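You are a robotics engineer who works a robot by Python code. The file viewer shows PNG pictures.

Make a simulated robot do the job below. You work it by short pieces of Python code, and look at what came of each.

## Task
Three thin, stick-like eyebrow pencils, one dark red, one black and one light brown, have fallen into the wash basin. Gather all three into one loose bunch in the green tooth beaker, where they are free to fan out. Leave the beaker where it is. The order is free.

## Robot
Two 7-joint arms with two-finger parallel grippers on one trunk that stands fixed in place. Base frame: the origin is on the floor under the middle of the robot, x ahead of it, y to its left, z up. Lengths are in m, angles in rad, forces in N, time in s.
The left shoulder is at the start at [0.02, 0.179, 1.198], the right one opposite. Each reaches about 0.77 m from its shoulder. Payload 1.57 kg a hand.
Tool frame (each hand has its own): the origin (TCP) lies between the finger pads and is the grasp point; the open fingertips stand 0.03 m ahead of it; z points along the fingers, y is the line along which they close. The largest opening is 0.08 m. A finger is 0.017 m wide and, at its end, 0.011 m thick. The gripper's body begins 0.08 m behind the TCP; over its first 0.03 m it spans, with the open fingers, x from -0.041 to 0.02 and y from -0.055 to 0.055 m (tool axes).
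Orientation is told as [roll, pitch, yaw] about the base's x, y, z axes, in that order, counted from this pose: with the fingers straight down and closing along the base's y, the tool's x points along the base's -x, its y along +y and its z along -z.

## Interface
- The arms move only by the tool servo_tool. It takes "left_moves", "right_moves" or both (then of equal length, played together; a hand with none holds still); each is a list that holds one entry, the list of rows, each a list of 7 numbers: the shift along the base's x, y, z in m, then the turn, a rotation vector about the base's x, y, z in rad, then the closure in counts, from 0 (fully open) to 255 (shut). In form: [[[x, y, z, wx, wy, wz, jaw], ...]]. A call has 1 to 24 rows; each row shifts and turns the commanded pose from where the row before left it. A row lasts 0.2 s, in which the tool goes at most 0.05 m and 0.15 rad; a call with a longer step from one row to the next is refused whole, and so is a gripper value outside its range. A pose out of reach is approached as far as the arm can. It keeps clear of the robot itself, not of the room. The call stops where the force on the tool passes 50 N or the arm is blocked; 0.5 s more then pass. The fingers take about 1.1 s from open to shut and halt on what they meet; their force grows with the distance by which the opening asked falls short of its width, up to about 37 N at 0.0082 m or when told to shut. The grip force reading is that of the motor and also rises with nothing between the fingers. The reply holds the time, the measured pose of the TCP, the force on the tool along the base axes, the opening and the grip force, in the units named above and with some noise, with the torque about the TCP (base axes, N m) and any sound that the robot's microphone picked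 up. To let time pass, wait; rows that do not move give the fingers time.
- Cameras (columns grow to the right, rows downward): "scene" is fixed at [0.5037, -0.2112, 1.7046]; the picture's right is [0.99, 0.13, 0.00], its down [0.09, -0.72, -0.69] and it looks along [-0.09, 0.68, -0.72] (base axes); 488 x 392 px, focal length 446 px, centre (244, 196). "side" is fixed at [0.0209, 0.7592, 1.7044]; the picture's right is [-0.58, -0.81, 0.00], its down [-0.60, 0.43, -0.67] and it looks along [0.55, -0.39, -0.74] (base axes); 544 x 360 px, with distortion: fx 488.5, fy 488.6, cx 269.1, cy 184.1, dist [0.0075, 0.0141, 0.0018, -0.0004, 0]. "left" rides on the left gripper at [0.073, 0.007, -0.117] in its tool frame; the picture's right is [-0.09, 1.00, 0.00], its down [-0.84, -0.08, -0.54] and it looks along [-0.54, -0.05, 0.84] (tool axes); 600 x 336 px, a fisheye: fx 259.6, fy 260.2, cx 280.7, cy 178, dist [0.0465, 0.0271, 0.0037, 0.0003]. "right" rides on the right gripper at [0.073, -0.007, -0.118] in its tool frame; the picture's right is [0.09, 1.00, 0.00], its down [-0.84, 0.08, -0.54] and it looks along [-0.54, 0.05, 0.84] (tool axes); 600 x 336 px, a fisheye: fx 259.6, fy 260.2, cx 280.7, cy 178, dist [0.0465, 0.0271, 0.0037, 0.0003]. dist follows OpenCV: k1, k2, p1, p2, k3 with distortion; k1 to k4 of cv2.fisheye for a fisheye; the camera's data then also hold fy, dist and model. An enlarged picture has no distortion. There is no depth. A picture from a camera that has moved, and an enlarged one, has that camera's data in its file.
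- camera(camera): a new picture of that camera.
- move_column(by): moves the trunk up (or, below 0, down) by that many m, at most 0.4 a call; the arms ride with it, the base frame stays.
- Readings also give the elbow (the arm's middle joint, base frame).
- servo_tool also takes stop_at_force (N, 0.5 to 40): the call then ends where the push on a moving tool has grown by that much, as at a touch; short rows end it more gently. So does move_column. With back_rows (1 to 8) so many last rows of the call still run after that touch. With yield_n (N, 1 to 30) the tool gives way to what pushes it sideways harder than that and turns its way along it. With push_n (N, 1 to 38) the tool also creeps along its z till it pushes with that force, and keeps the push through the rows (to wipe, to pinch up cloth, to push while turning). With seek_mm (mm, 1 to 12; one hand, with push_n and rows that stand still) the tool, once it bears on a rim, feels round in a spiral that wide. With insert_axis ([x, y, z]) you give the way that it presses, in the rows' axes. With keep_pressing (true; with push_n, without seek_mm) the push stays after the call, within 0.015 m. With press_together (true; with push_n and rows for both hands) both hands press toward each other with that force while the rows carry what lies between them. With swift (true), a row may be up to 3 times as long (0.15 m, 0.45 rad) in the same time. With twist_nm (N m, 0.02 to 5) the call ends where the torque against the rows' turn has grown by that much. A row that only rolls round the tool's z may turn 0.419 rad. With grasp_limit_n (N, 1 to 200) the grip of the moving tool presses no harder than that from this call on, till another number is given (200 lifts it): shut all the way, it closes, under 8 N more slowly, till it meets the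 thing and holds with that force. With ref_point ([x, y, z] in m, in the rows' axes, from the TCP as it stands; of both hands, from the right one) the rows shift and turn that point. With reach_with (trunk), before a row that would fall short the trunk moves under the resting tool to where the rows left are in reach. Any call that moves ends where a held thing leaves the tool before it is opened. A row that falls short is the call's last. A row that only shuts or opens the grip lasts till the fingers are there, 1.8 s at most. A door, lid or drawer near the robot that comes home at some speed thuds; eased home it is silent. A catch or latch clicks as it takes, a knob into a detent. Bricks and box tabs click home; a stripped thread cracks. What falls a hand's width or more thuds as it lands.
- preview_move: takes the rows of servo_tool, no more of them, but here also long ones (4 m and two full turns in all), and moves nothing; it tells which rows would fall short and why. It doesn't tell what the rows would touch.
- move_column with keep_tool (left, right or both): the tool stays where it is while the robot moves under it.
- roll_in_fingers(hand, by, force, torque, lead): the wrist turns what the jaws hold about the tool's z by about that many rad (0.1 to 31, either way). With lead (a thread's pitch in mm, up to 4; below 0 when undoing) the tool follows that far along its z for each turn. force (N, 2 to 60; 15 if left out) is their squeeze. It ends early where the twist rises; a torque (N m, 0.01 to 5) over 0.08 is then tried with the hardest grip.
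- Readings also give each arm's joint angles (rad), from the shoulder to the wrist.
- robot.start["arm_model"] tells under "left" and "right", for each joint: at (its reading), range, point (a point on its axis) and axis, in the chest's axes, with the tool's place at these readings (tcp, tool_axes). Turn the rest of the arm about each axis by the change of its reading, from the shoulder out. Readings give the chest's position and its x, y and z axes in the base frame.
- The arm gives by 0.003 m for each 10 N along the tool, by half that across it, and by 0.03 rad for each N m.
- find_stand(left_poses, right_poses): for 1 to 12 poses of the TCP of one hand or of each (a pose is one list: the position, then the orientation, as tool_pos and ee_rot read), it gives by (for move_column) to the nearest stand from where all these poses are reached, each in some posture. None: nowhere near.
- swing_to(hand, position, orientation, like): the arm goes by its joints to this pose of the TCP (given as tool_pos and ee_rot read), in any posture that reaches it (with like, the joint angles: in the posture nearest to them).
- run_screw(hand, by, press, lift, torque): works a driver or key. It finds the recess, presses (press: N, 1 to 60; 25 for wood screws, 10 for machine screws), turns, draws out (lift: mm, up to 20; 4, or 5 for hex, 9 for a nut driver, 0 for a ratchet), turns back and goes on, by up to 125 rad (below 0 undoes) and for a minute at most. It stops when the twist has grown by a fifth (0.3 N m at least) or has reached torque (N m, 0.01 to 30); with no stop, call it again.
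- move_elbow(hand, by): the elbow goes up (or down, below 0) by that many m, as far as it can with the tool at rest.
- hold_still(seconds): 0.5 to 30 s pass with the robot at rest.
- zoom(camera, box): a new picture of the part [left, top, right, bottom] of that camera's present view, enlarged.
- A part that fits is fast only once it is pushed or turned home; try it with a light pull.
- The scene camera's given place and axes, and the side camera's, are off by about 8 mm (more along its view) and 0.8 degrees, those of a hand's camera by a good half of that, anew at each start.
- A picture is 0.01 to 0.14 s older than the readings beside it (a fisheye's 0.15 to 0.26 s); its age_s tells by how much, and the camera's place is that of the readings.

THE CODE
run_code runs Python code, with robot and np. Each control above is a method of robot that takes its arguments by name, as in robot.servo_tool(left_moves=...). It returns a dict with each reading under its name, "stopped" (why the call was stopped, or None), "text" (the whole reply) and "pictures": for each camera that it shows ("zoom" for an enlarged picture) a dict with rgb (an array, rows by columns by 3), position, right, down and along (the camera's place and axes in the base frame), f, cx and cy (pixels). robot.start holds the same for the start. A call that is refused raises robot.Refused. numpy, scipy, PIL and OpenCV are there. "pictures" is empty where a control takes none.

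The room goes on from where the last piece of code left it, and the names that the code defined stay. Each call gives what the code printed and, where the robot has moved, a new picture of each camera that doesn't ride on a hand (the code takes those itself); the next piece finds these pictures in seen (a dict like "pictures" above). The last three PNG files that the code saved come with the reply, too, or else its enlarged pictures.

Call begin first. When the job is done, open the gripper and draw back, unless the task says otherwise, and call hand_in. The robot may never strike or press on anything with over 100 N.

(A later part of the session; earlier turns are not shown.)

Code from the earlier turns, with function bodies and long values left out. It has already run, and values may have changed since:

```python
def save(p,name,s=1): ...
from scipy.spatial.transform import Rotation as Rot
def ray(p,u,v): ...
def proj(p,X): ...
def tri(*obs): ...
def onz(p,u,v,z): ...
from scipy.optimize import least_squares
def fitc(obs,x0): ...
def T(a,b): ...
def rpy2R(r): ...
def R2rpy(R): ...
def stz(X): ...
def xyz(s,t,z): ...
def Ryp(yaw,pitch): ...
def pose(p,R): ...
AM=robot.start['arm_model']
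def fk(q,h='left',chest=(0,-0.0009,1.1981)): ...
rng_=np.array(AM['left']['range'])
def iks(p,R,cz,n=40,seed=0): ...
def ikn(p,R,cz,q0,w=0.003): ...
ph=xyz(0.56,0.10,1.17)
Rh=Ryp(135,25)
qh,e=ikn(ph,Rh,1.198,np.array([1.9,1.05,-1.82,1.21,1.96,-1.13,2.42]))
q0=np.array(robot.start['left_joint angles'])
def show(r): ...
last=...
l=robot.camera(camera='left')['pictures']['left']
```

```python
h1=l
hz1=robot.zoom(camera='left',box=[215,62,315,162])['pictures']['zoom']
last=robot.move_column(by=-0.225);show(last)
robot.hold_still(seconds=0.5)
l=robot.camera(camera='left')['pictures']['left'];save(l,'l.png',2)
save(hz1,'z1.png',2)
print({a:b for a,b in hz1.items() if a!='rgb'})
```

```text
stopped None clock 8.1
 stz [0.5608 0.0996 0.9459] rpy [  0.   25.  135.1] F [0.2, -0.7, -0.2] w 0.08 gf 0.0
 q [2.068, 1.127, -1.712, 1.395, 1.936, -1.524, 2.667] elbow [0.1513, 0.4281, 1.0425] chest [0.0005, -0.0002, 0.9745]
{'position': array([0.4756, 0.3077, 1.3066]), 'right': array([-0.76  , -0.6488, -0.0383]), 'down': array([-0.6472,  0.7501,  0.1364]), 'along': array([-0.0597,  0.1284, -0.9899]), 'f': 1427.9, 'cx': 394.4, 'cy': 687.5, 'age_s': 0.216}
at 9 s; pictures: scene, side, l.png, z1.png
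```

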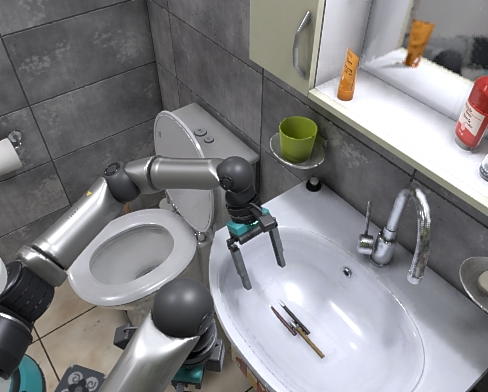

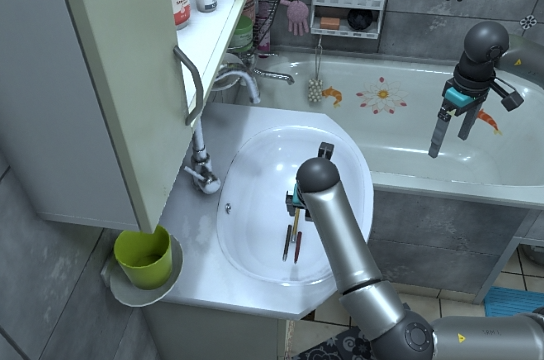

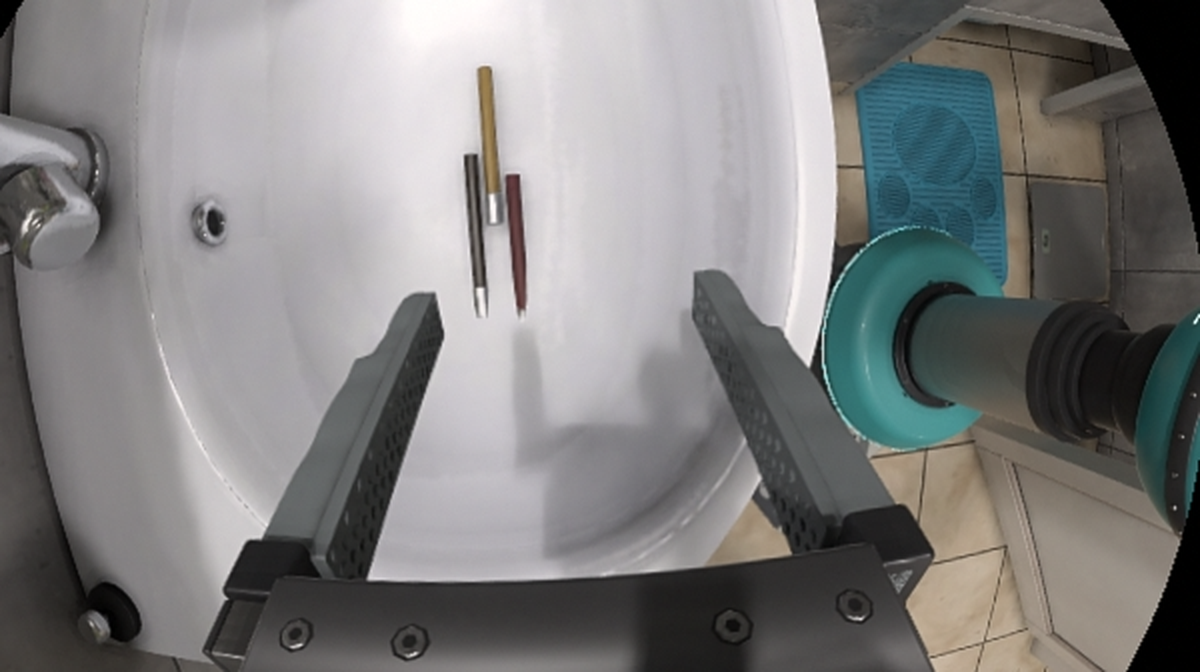

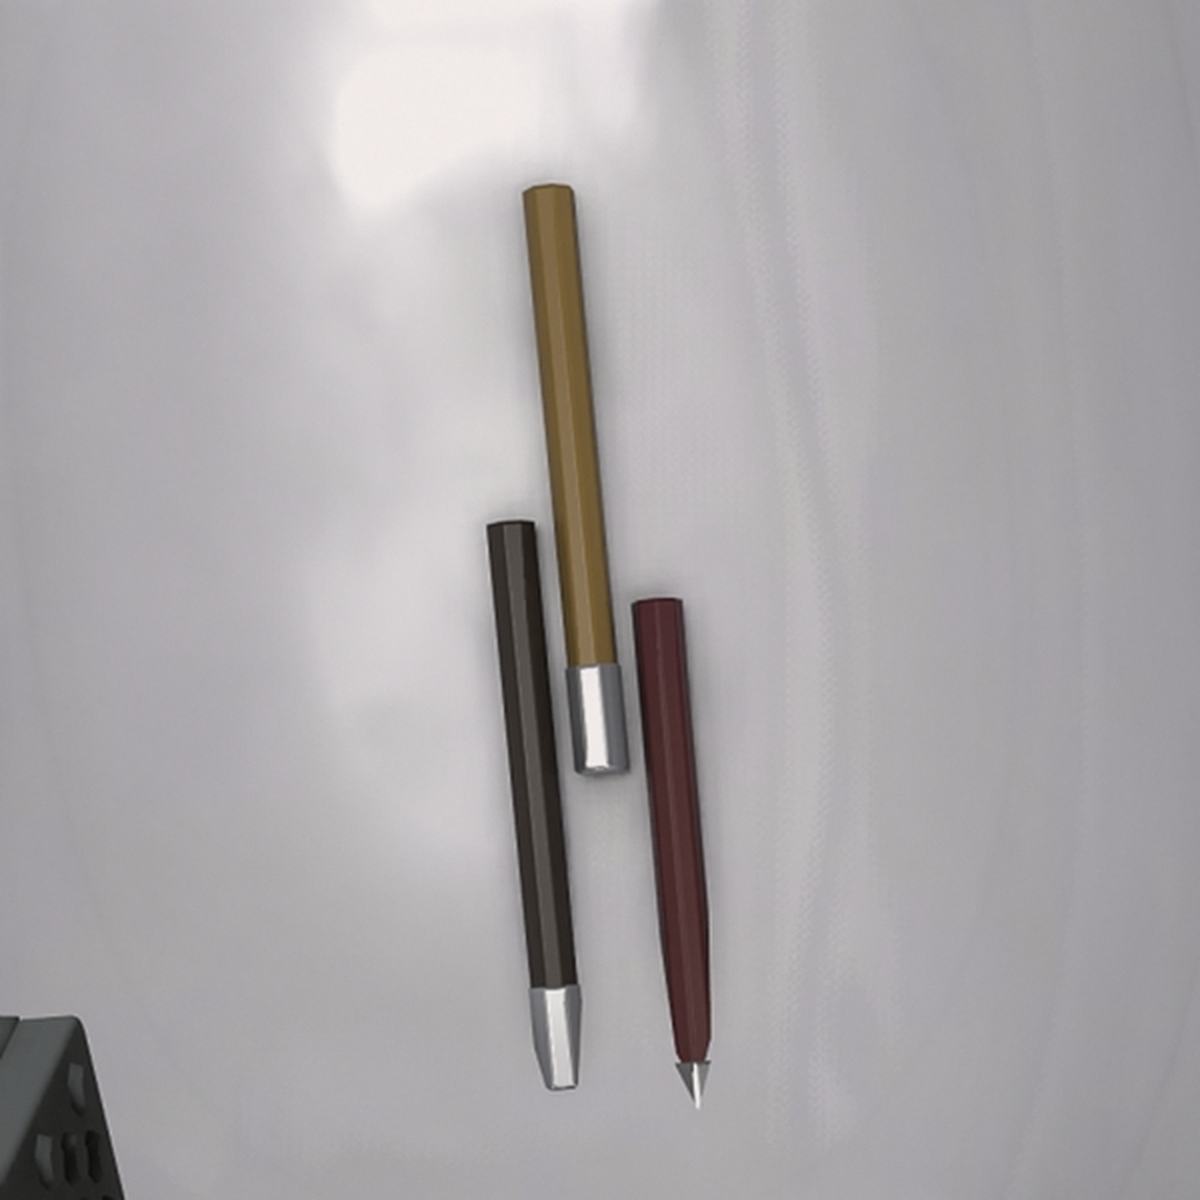

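```python
JAW=0
def cur():
    global last
    return np.array(last['left_tool_pos']),rpy2R(last['left_ee_rot'])
def rows_to(p0,Ra,p,R,jaw,step=0.03,rstep=0.1,nmin=1):
    dp=p-p0;rv=Rot.from_matrix(R@Ra.T).as_rotvec()
    n=max(nmin,int(np.ceil(np.linalg.norm(dp)/step)),int(np.ceil(np.linalg.norm(rv)/rstep)))
    return [[float(a) for a in list(dp/n)+list(rv/n)]+[jaw] for _ in range(n)]
def goto(p,R=None,jaw=None,step=0.03,rstep=0.1,quiet=False,**kw):
    global last,JAW
    p0,Ra=cur()
    if R is None:R=Ra
    if jaw is not None: JAW=jaw
    rows=rows_to(p0,Ra,np.array(p),R,JAW,step,rstep)
    for i in range(0,len(rows),24):
        last=robot.servo_tool(left_moves=[rows[i:i+24]],**kw)
        if last['stopped']: break
    if not quiet: show(last)
    return last
def grip(j,n=1,**kw):
    global last,JAW
    JAW=j;last=robot.servo_tool(left_moves=[[[0,0,0,0,0,0,j]]*n],**kw);show(last)
def lcam(): return robot.camera(camera='left')['pictures']['left']
def lzoom(box): return robot.zoom(camera='left',box=box)['pictures']['zoom']
hz2=lzoom([180,25,320,165])
Rp=Ryp(135,22)
goto(xyz(0.618,0.125,0.84),Rp,jaw=196)
last=robot.hold_still(seconds=0.6);show(last)
l=lcam();save(l,'l.png',2)
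hz3=lzoom([190,0,390,200]);save(hz3,'z2.png',2);save(hz2,'z1.png',2)
```

```text
stopped None clock 10.1
 stz [0.6165 0.1269 0.8395] rpy [  0.   22.  134.8] F [0.2, -1.1, 0.3] w 0.0182 gf 0.1
 q [1.792, 0.986, -1.733, 1.11, 1.913, -1.344, 2.45] elbow [0.2038, 0.407, 1.0118] chest [0.0002, -0.0002, 0.9745]
stopped None clock 10.7
 stz [0.6167 0.1264 0.8396] rpy [ -0.1  22.  134.9] F [-0.3, 0.3, -0.3] w 0.0182 gf 0.0
 q [1.792, 0.99, -1.733, 1.112, 1.911, -1.344, 2.452] elbow [0.2038, 0.407, 1.0118] chest [0.0004, -0.0002, 0.9745]
at 11 s; pictures: scene, side, l.png, z2.png, z1.png
```

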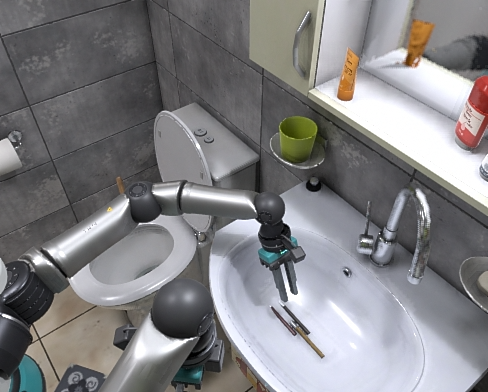

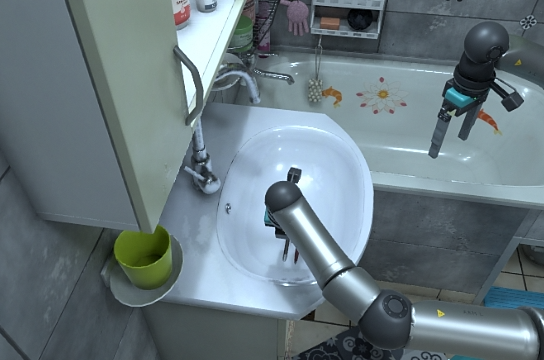

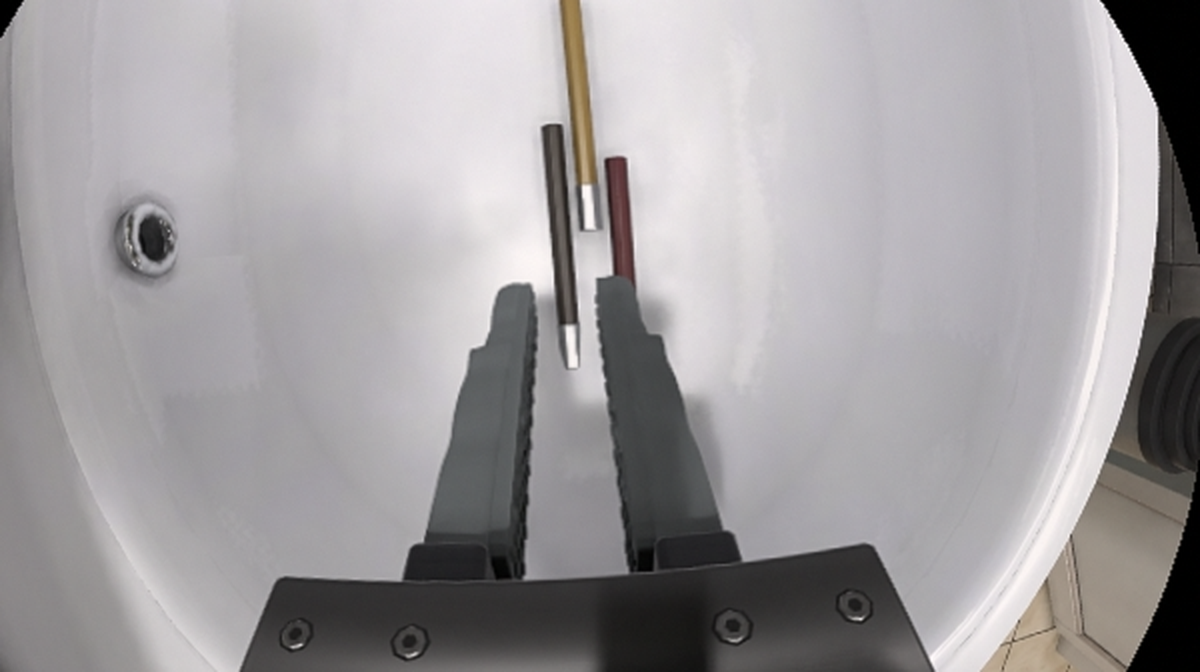

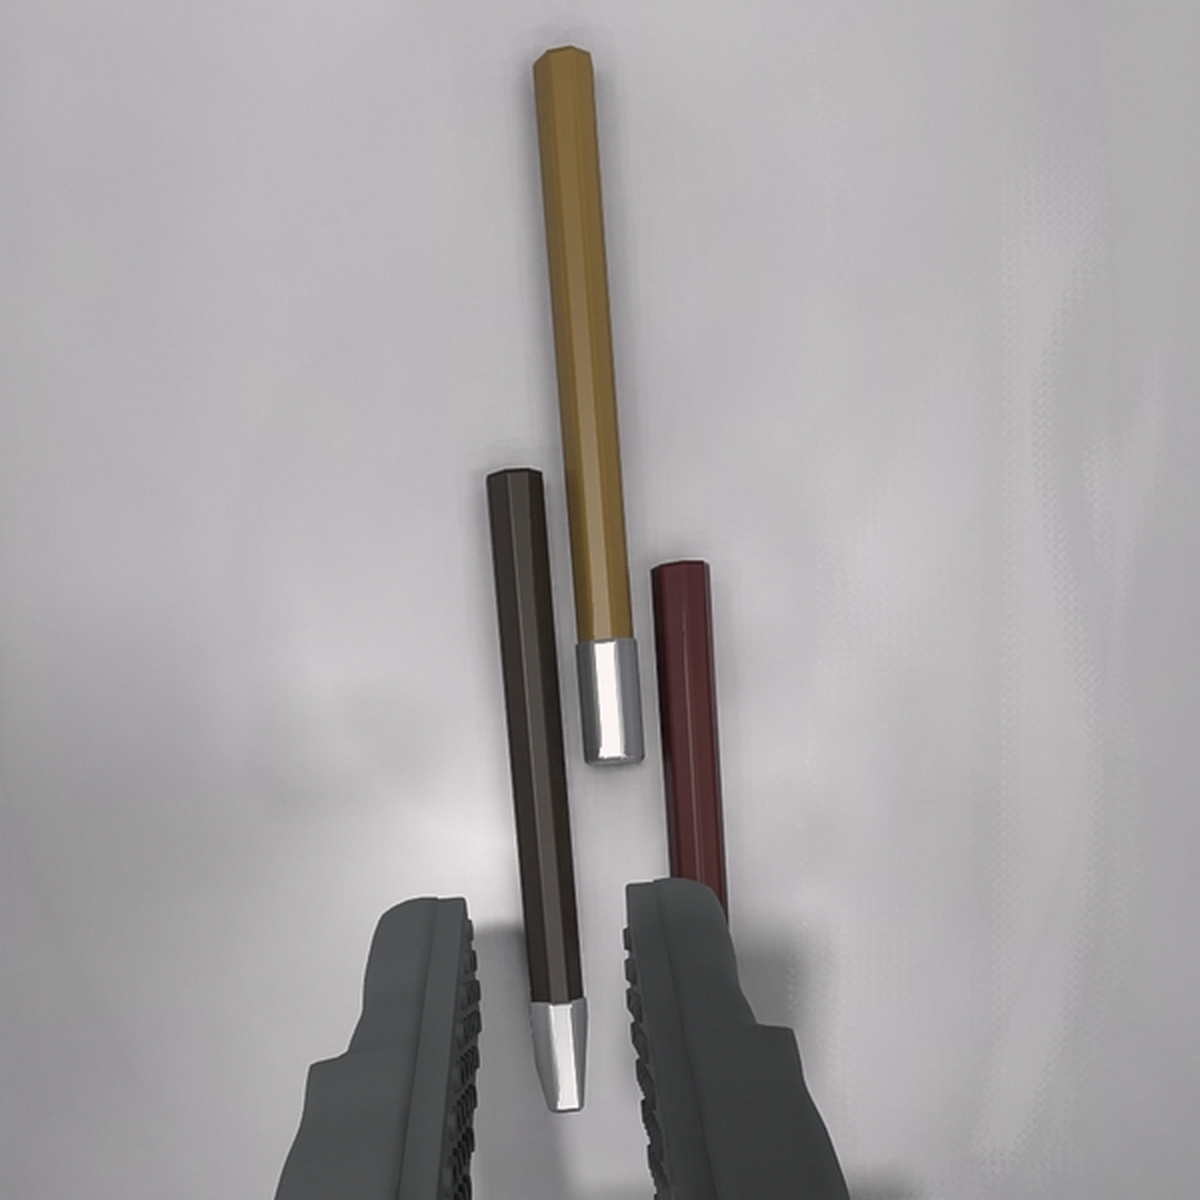

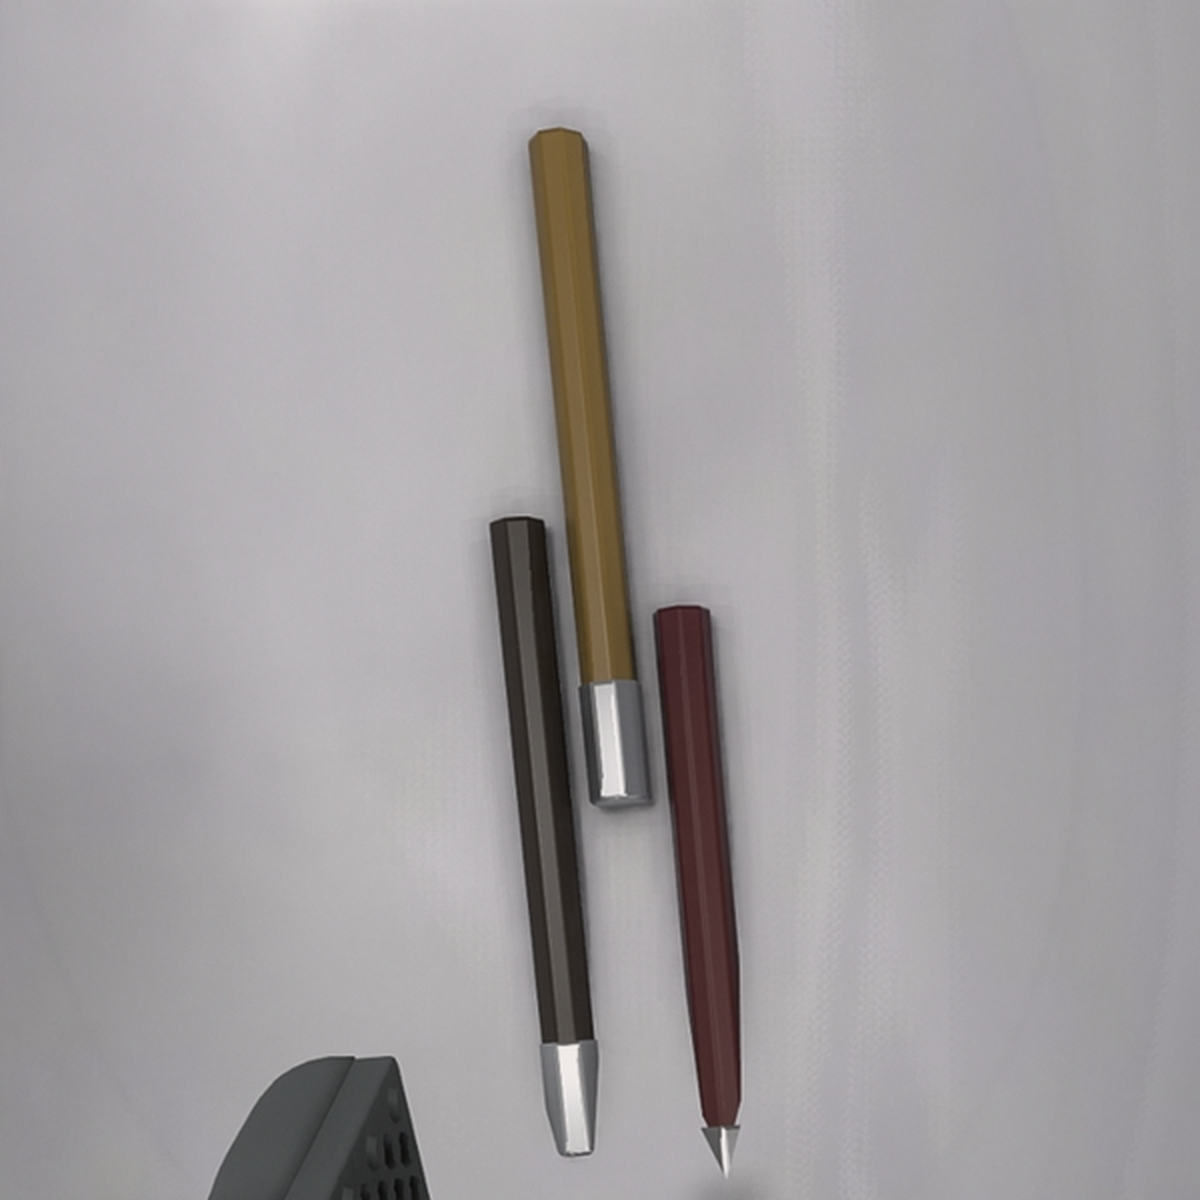

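```python
o={'blk butt':[(511,523),(517,520),(515,472)],'blk ferr':[(555,989),(569,1043),(558,1001)],'blk tip':[(564,1087),(577,1154),(567,1109)],
'brn butt':[(549,190),(558,139),(563,62)],'brn ferr':[(594,667),(610,685),(607,642)],'brn cap':[(602,770),(622,802),(614,761)],'red butt':[(657,601),(682,609),(681,565)],'red ferr':[(693,1062),(721,1127)]}
for k,v in o.items():
    ob=[(p,a/2,b/2) for p,(a,b) in zip((hz1,hz2,hz3),v)]
    X,e=tri(*ob);print(k,stz(X),e,'at z .738:',[stz(onz(*x,0.738))[:2] for x in ob])
p,R=cur()
for yy in (-0.0091,0.0091):
    print(proj(hz3,p+R@np.array([0.0085,yy,0.03]))*2)
for u,v in [(466,898),(627,884)]:
    o_,d=ray(hz3,u/2,v/2);ot=R.T@(o_-p);dt=R.T@d;print(ot+dt*(0.03-ot[2])/dt[2])
```

```text
blk butt [0.6186 0.2082 0.752 ] [0.0029, 0.0007, 0.0024] at z .738: [array([0.6224, 0.2125]), array([0.6213, 0.2113]), array([0.617 , 0.2105])]
blk ferr [0.6176 0.1216 0.7621] [0.0017, 0.0014, 0.001] at z .738: [array([0.6219, 0.1227]), array([0.6218, 0.1205]), array([0.6173, 0.1188])]
blk tip [0.6176 0.1031 0.7631] [0.0015, 0.0014, 0.0012] at z .738: [array([0.6219, 0.1033]), array([0.6224, 0.1004]), array([0.6174, 0.0983])]
brn butt [0.6064 0.2698 0.7443] [0.003, 0.0006, 0.0029] at z .738: [array([0.6095, 0.2733]), array([0.6076, 0.272 ]), array([0.6035, 0.2717])]
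brn ferr [0.6051 0.1794 0.7593] [0.0027, 0.0013, 0.0015] at z .738: [array([0.6087, 0.184 ]), array([0.6079, 0.1821]), array([0.6034, 0.1812])]
brn cap [0.6051 0.1604 0.7608] [0.0026, 0.0016, 0.001] at z .738: [array([0.6089, 0.1643]), array([0.6078, 0.1619]), array([0.6037, 0.1609])]
red butt [0.5924 0.1906 0.7569] [0.0028, 0.0012, 0.0017] at z .738: [array([0.5954, 0.1955]), array([0.594 , 0.1937]), array([0.5897, 0.1928])]
red ferr [0.5938 0.1053 0.758 ] [0.0014, 0.0014] at z .738: [array([0.5958, 0.1062]), array([0.5957, 0.1032])]
[458.57   872.3956]
[606.4704 859.4107]
[ 0.005  -0.0086  0.03  ]
[0.005  0.0114 0.03  ]
at 11 s; pictures: none, as the robot has not moved
```

```python
goto(xyz(0.6185,0.127,0.792),Rp,step=0.015)
last=robot.hold_still(seconds=0.6);show(last)
hz4=lzoom([210,50,360,200]);save(hz4,'z2.png',1.5)
zs=robot.zoom(camera='scene',box=[250,270,340,360])['pictures']['zoom'];save(zs,'z1.png',2)
```

```text
stopped None clock 11.9
 stz [0.6195 0.1259 0.791 ] rpy [  0.   22.  134.9] F [-1.7, 0.2, 0.0] w 0.0182 gf 0.0
 q [1.726, 0.991, -1.796, 1.121, 1.939, -1.223, 2.421] elbow [0.1995, 0.4065, 0.9955] chest [-0.0001, -0.0001, 0.9746]
stopped None clock 12.5
 stz [0.6191 0.126  0.7913] rpy [ -0.1  22.  134.9] F [-0.1, -0.2, 0.4] w 0.0182 gf 0.1
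 q [1.726, 0.993, -1.798, 1.124, 1.937, -1.223, 2.423] elbow [0.1995, 0.4065, 0.9955] chest [-0.0002, -0.0002, 0.9744]
at 12 s; pictures: scene, side, z2.png, z1.png
```

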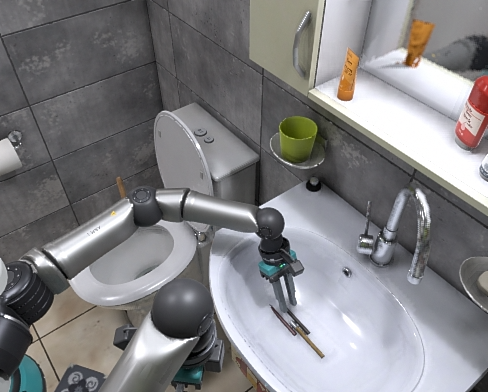

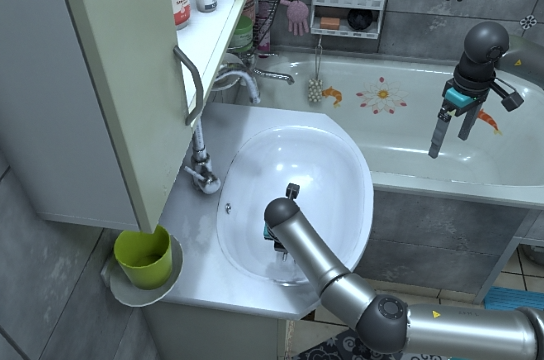

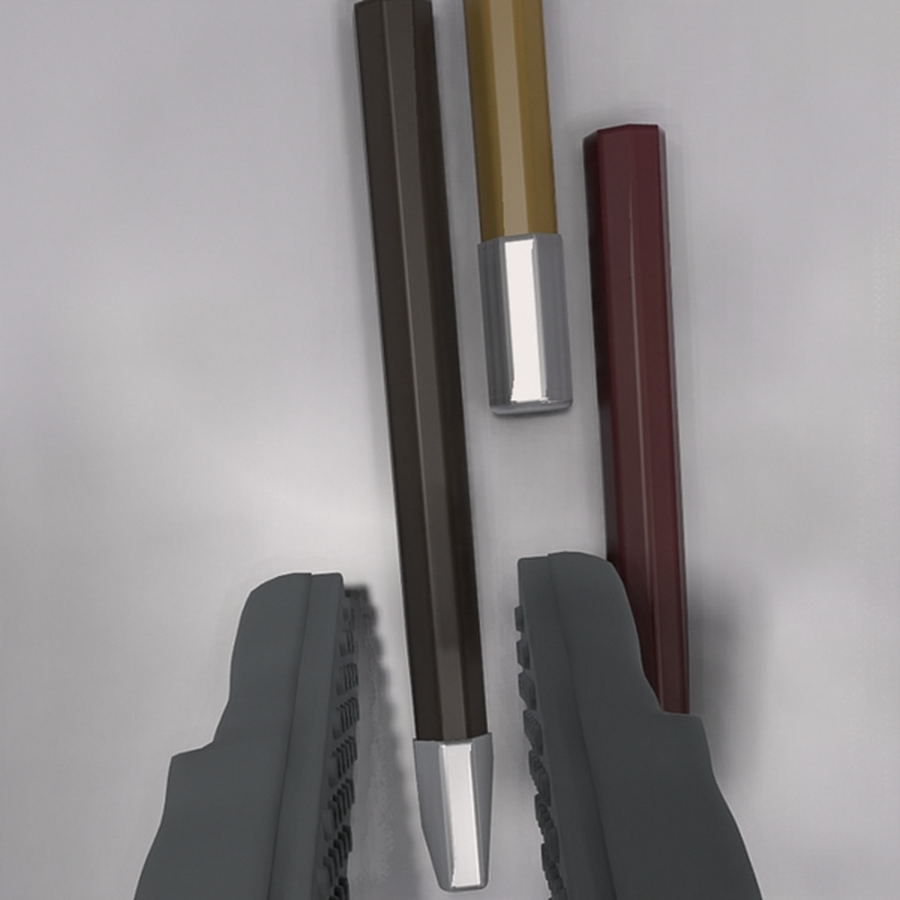

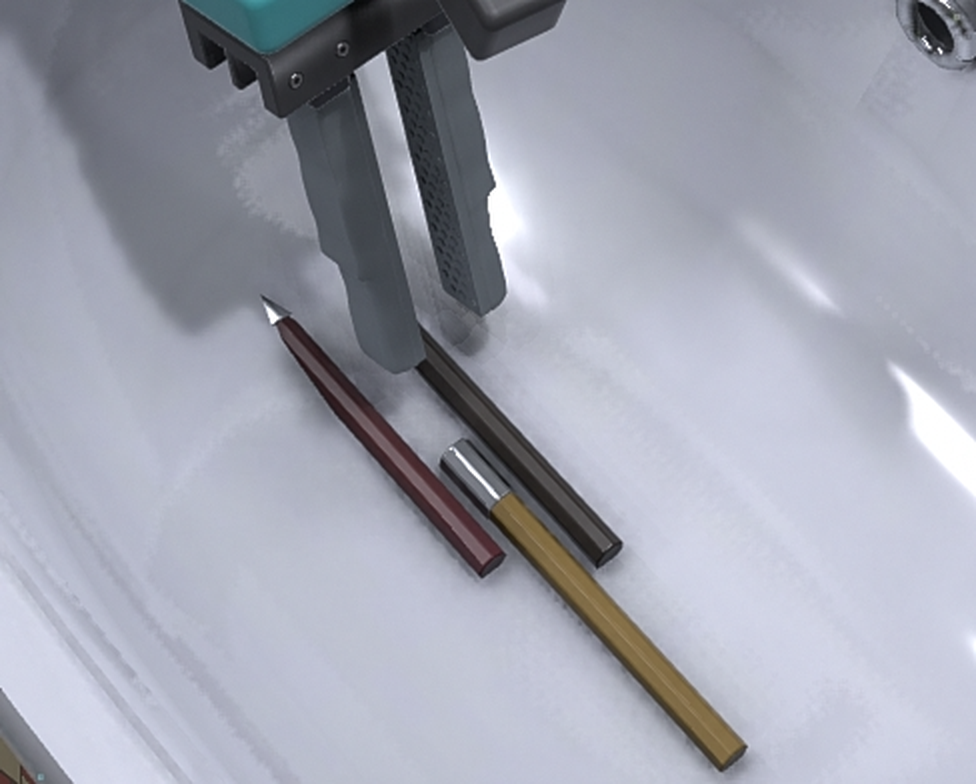

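```python
last=robot.servo_tool(left_moves=[[[0,0,-0.002,0,0,0,JAW]]*16],stop_at_force=3);show(last)
last=robot.hold_still(seconds=0.6);show(last)
hz5=lzoom([210,50,360,200]);save(hz5,'z2.png',1.5)
zs=robot.zoom(camera='scene',box=[250,270,340,360])['pictures']['zoom'];save(zs,'z1.png',2)
```

```text
stopped stopped in row 12 (left hand): the force on the tool changed by as much as was asked; the commanded pose now lies on the row's line, as far along as the tool got clock 15.5
 stz [0.6198 0.1261 0.7704] rpy [ -0.1  22.  134.9] F [-0.6, -0.3, -0.5] w 0.0182 gf 0.0
 q [1.679, 0.993, -1.792, 1.124, 1.934, -1.182, 2.412] elbow [0.2008, 0.4102, 0.9866] chest [-0.0002, -0.0002, 0.9744]
stopped None clock 16.1
 stz [0.6197 0.1261 0.7704] rpy [ -0.1  22.  134.9] F [-0.7, -0.1, 0.2] w 0.0182 gf 0.0
 q [1.679, 0.993, -1.792, 1.124, 1.934, -1.182, 2.412] elbow [0.2008, 0.4102, 0.9866] chest [-0.0002, -0.0002, 0.9744]
at 16 s; pictures: scene, side, z2.png, z1.png
```

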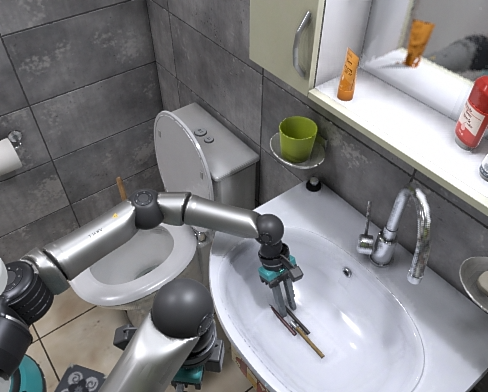

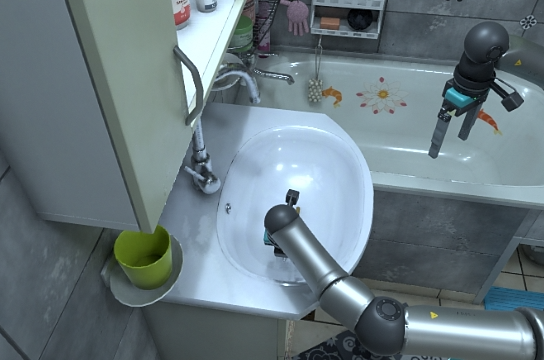

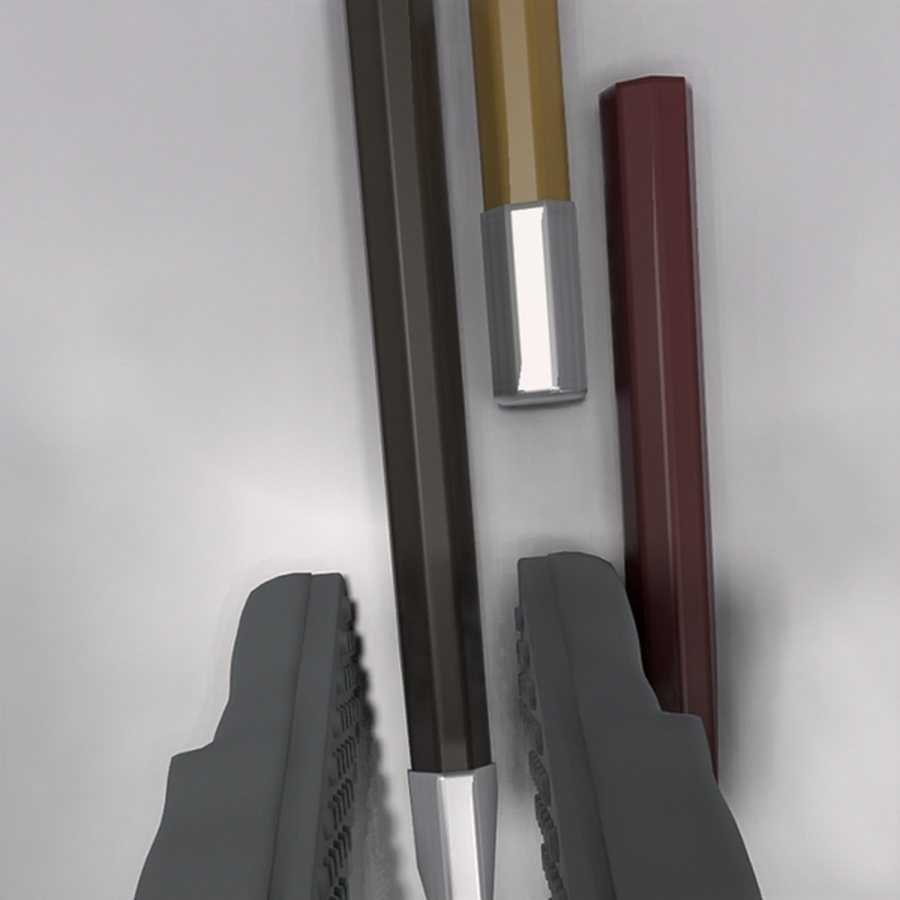

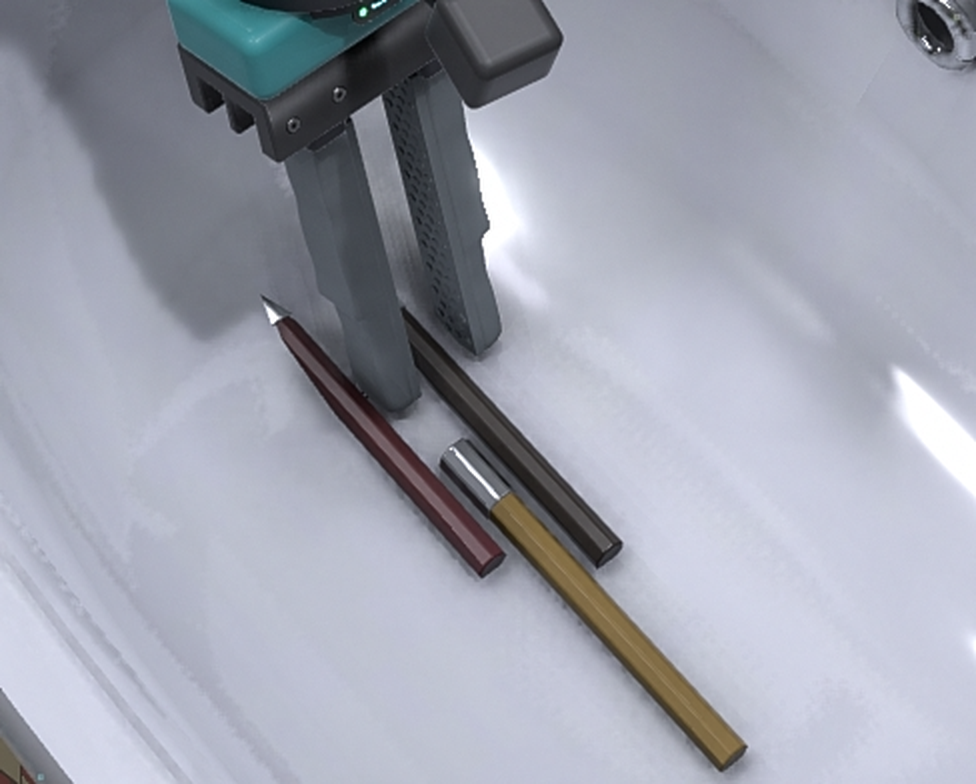

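```python
grip(255,grasp_limit_n=15)
last=robot.hold_still(seconds=0.6);show(last)
p,R=cur();goto(p+[0,0,0.03],Rp,step=0.006)
last=robot.hold_still(seconds=0.6);show(last)
hz5=lzoom([190,0,390,200]);save(hz5,'z2.png',1.5)
zs=robot.zoom(camera='scene',box=[250,270,340,360])['pictures']['zoom'];save(zs,'z1.png',2)
```

```text
stopped None clock 17.0
 stz [0.6197 0.1263 0.7704] rpy [ -0.1  22.  134.8] F [-0.3, 0.7, -0.2] w 0.0088 gf 22.0
 q [1.679, 0.993, -1.792, 1.124, 1.936, -1.182, 2.412] elbow [0.2008, 0.4102, 0.9866] chest [-0.0002, -0.0002, 0.9744]
stopped None clock 17.6
 stz [0.6197 0.1263 0.7704] rpy [ -0.1  22.  134.9] F [-0.3, -0.3, 0.5] w 0.0088 gf 22.4
 q [1.679, 0.993, -1.792, 1.124, 1.936, -1.182, 2.412] elbow [0.2008, 0.4102, 0.9866] chest [-0.0002, -0.0002, 0.9744]
stopped None clock 19.2
 stz [0.6191 0.1249 0.8008] rpy [  0.4  21.8 135. ] F [0.5, -0.3, 0.0] w 0.0088 gf 22.0
 q [1.731, 0.986, -1.772, 1.108, 1.93, -1.262, 2.428] elbow [0.2054, 0.4071, 0.9993] chest [-0.0001, -0.0002, 0.9744]
stopped None clock 19.8
 stz [0.6192 0.1248 0.8009] rpy [  0.3  21.7 134.9] F [0.5, 0.5, -1.0] w 0.0088 gf 23.0
 q [1.733, 0.986, -1.77, 1.108, 1.93, -1.262, 2.426] elbow [0.2054, 0.4071, 0.9993] chest [-0.0002, -0.0002, 0.9744]
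at 20 s; pictures: scene, side, z2.png, z1.png
```

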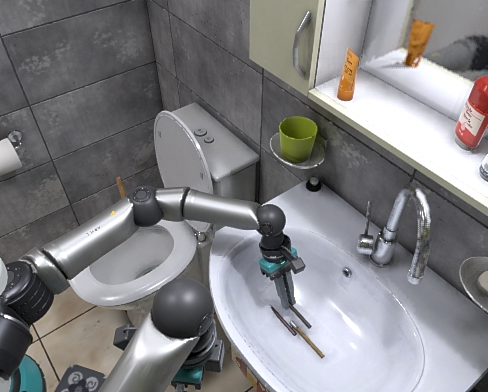

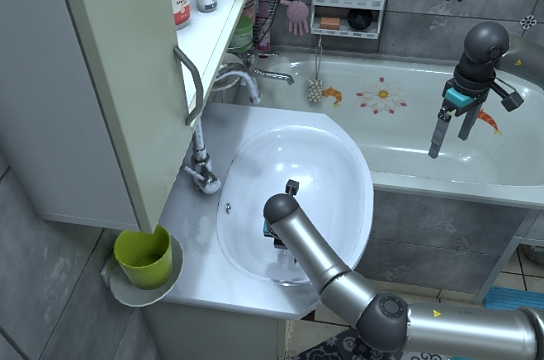

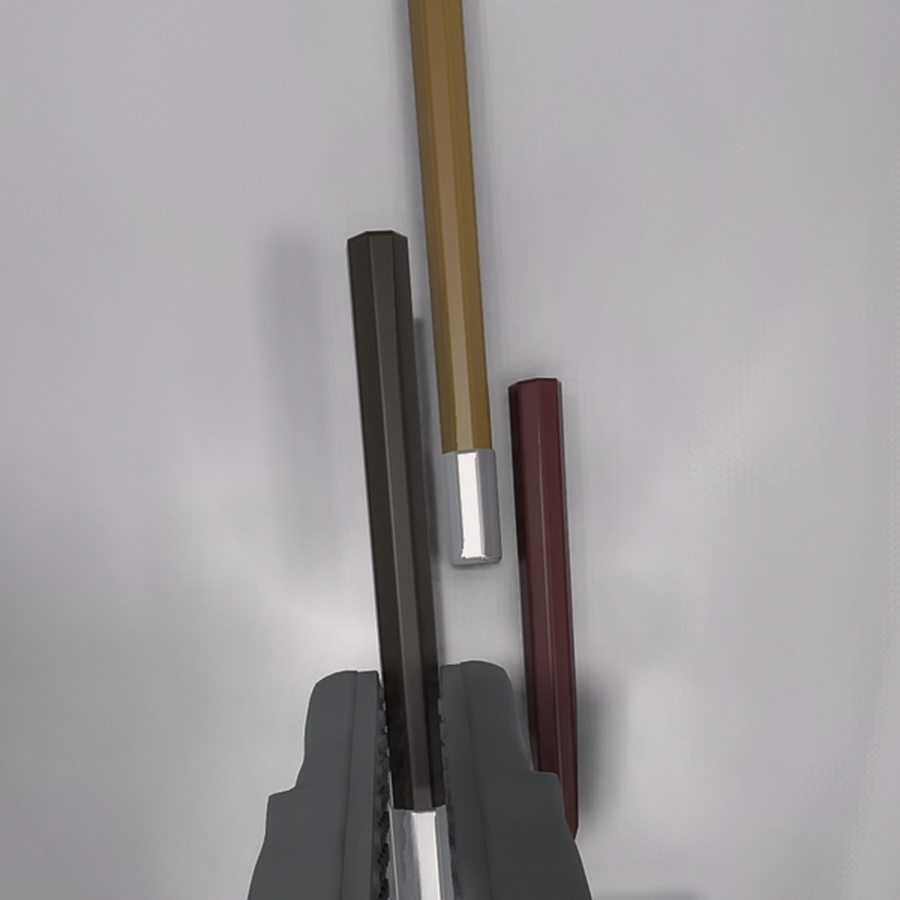

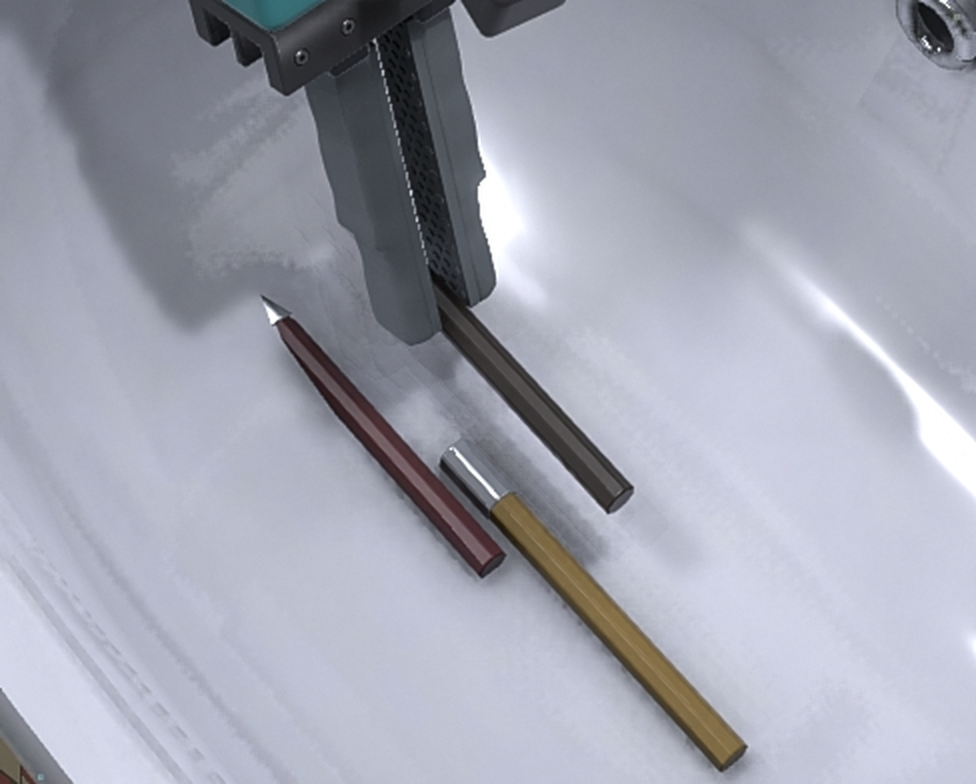

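```python
goto(xyz(0.61,0.10,0.97),Rp,step=0.025)
pA=xyz(0.68,-0.095,1.13);RA=Ryp(45,-85)
p,R=cur()
rows=rows_to(p,R,pA,RA,255,0.03,0.12);print(len(rows))
print(robot.preview_move(left_moves=[rows])['text'])
q=np.array(last['left_joint angles']);pp,RR=p.copy(),R.copy()
butt=np.array([0.067,0,0.058])
for r_ in rows:
    pp=pp+r_[:3];RR=Rot.from_rotvec(r_[3:6]).as_matrix()@RR
    q,e=ikn(pp,RR,0.974,q);P=fk(q,'left',np.array([0,0,0.974]))[2]
    print(q.round(2),round(e,4),'elb',stz(P[3]).round(2),'wr',stz(P[5]).round(2),'cam',stz(pp+RR@[0.073,0,-0.117]).round(2),'butt',stz(pp+RR@butt).round(2))
```

```text
stopped None clock 21.6
 stz [0.61   0.1018 0.97  ] rpy [ -0.1  22.1 134.9] F [0.4, -0.4, 0.4] w 0.0088 gf 22.7
 q [2.026, 0.935, -1.653, 0.972, 1.894, -1.662, 2.456] elbow [0.1963, 0.3958, 1.0623] chest [0.0002, 0.0, 0.9786]
19
every row is in reach
[ 2.07  0.91 -1.68  0.95  1.83 -1.71  2.38] 0.0 elb [ 0.42 -0.14  1.07] wr [0.6  0.03 1.18] cam [0.6  0.12 1.11] butt [0.61 0.17 0.94]
[ 2.11  0.89 -1.71  0.96  1.76 -1.74  2.31] 0.0 elb [ 0.41 -0.14  1.08] wr [0.59 0.03 1.19] cam [0.59 0.12 1.12] butt [0.61 0.16 0.95]
[ 2.14  0.89 -1.73  0.99  1.69 -1.76  2.25] 0.0 elb [ 0.41 -0.14  1.08] wr [0.59 0.03 1.2 ] cam [0.59 0.12 1.12] butt [0.62 0.15 0.95]
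[ 2.18  0.89 -1.76  1.03  1.63 -1.78  2.18] 0.0 elb [ 0.41 -0.14  1.09] wr [0.58 0.04 1.21] cam [0.58 0.12 1.12] butt [0.62 0.13 0.95]
[ 2.21  0.9  -1.78  1.08  1.56 -1.79  2.12] 0.0 elb [ 0.41 -0.14  1.09] wr [0.57 0.04 1.21] cam [0.57 0.11 1.12] butt [0.62 0.12 0.95]
[ 2.25  0.92 -1.81  1.14  1.49 -1.79  2.06] 0.0 elb [ 0.41 -0.15  1.09] wr [0.55 0.04 1.22] cam [0.56 0.11 1.12] butt [0.63 0.1  0.96]
[ 2.28  0.93 -1.83  1.2   1.42 -1.79  2.  ] 0.0 elb [ 0.4  -0.16  1.1 ] wr [0.54 0.04 1.22] cam [0.55 0.1  1.12] butt [0.63 0.09 0.96]
[ 2.31  0.96 -1.86  1.27  1.35 -1.79  1.94] 0.0 elb [ 0.4  -0.17  1.1 ] wr [0.53 0.04 1.22] cam [0.55 0.09 1.11] butt [0.64 0.07 0.97]
[ 2.34  0.99 -1.88  1.34  1.28 -1.79  1.88] 0.0 elb [ 0.4  -0.18  1.1 ] wr [0.52 0.03 1.22] cam [0.54 0.08 1.11] butt [0.65 0.05 0.97]
[ 2.37  1.02 -1.9   1.41  1.2  -1.78  1.82] 0.0 elb [ 0.4  -0.19  1.09] wr [0.51 0.03 1.21] cam [0.54 0.07 1.1 ] butt [0.65 0.04 0.98]
[ 2.4   1.06 -1.92  1.49  1.12 -1.76  1.75] 0.0 elb [ 0.4  -0.2   1.09] wr [0.5  0.02 1.21] cam [0.53 0.05 1.1 ] butt [0.66 0.02 0.98]
[ 2.44  1.1  -1.95  1.56  1.04 -1.74  1.68] 0.0 elb [ 0.39 -0.21  1.09] wr [0.49 0.01 1.2 ] cam [0.53 0.04 1.09] butt [0.67 0.01 0.99]
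[ 2.47  1.15 -1.97  1.63  0.96 -1.71  1.6 ] 0.0 elb [ 0.39 -0.22  1.08] wr [0.49 0.   1.2 ] cam [0.53 0.02 1.09] butt [ 0.68 -0.01  1.  ]
[ 2.49  1.2  -1.98  1.69  0.88 -1.68  1.51] 0.0 elb [ 0.39 -0.24  1.07] wr [ 0.48 -0.01  1.19] cam [0.53 0.01 1.08] butt [ 0.69 -0.02  1.  ]
[ 2.52  1.26 -2.    1.75  0.79 -1.63  1.42] 0.0 elb [ 0.38 -0.25  1.06] wr [ 0.48 -0.02  1.18] cam [ 0.53 -0.01  1.08] butt [ 0.7  -0.04  1.01]
[ 2.55  1.32 -2.01  1.8   0.71 -1.58  1.32] 0.0 elb [ 0.38 -0.26  1.05] wr [ 0.47 -0.04  1.17] cam [ 0.54 -0.03  1.07] butt [ 0.7  -0.05  1.02]
[ 2.57  1.39 -2.01  1.84  0.64 -1.51  1.21] 0.0 elb [ 0.38 -0.27  1.03] wr [ 0.47 -0.06  1.16] cam [ 0.54 -0.05  1.07] butt [ 0.71 -0.07  1.03]
[ 2.59  1.46 -2.01  1.87  0.57 -1.42  1.09] 0.0 elb [ 0.37 -0.29  1.02] wr [ 0.47 -0.08  1.16] cam [ 0.55 -0.07  1.07] butt [ 0.72 -0.08  1.05]
[ 2.6   1.53 -2.    1.89  0.52 -1.32  0.97] 0.0 elb [ 0.37 -0.3   1.  ] wr [ 0.47 -0.1   1.15] cam [ 0.56 -0.1   1.07] butt [ 0.73 -0.1   1.06]
at 22 s; pictures: scene, side
```

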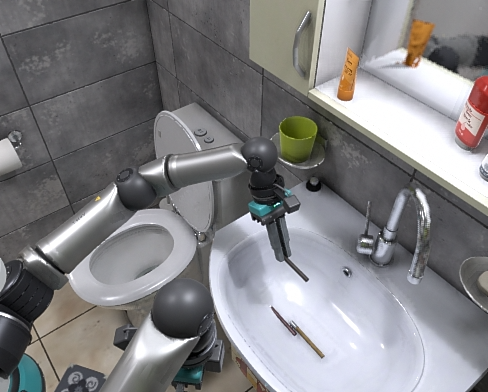

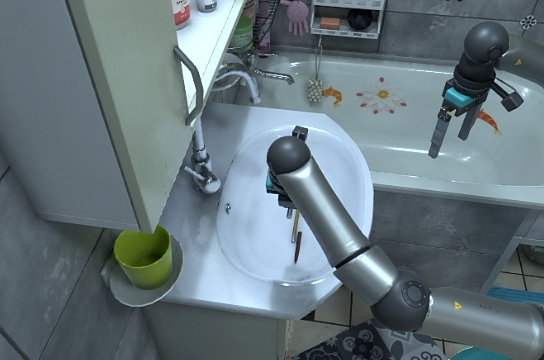

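```python
goto(pA,RA,step=0.025,rstep=0.1)
last=robot.hold_still(seconds=0.6);show(last)
l=lcam();save(l,'l.png',2)
za=robot.zoom(camera='scene',box=[200,70,340,190])['pictures']['zoom'];save(za,'z1.png',2)
zb=robot.zoom(camera='side',box=[95,170,295,315])['pictures']['zoom'];save(zb,'z2.png',2)
```

```text
stopped None clock 26.7
 stz [ 0.6789 -0.0962  1.1306] rpy [ -2.6 -85.   47.4] F [1.0, 0.5, -0.1] w 0.0088 gf 22.3
 q [2.546, 1.543, -1.944, 1.904, 0.52, -1.314, 0.967] elbow [0.0481, 0.4699, 1.0014] chest [0.0008, -0.0005, 0.9791]
stopped None clock 27.3
 stz [ 0.679  -0.096   1.1302] rpy [ -3.2 -84.9  47.9] F [-0.3, -0.8, -1.1] w 0.0088 gf 22.0
 q [2.546, 1.543, -1.944, 1.904, 0.52, -1.314, 0.969] elbow [0.0481, 0.4699, 1.0014] chest [0.0009, -0.0006, 0.9791]
at 27 s; pictures: scene, side, l.png, z1.png, z2.png
```

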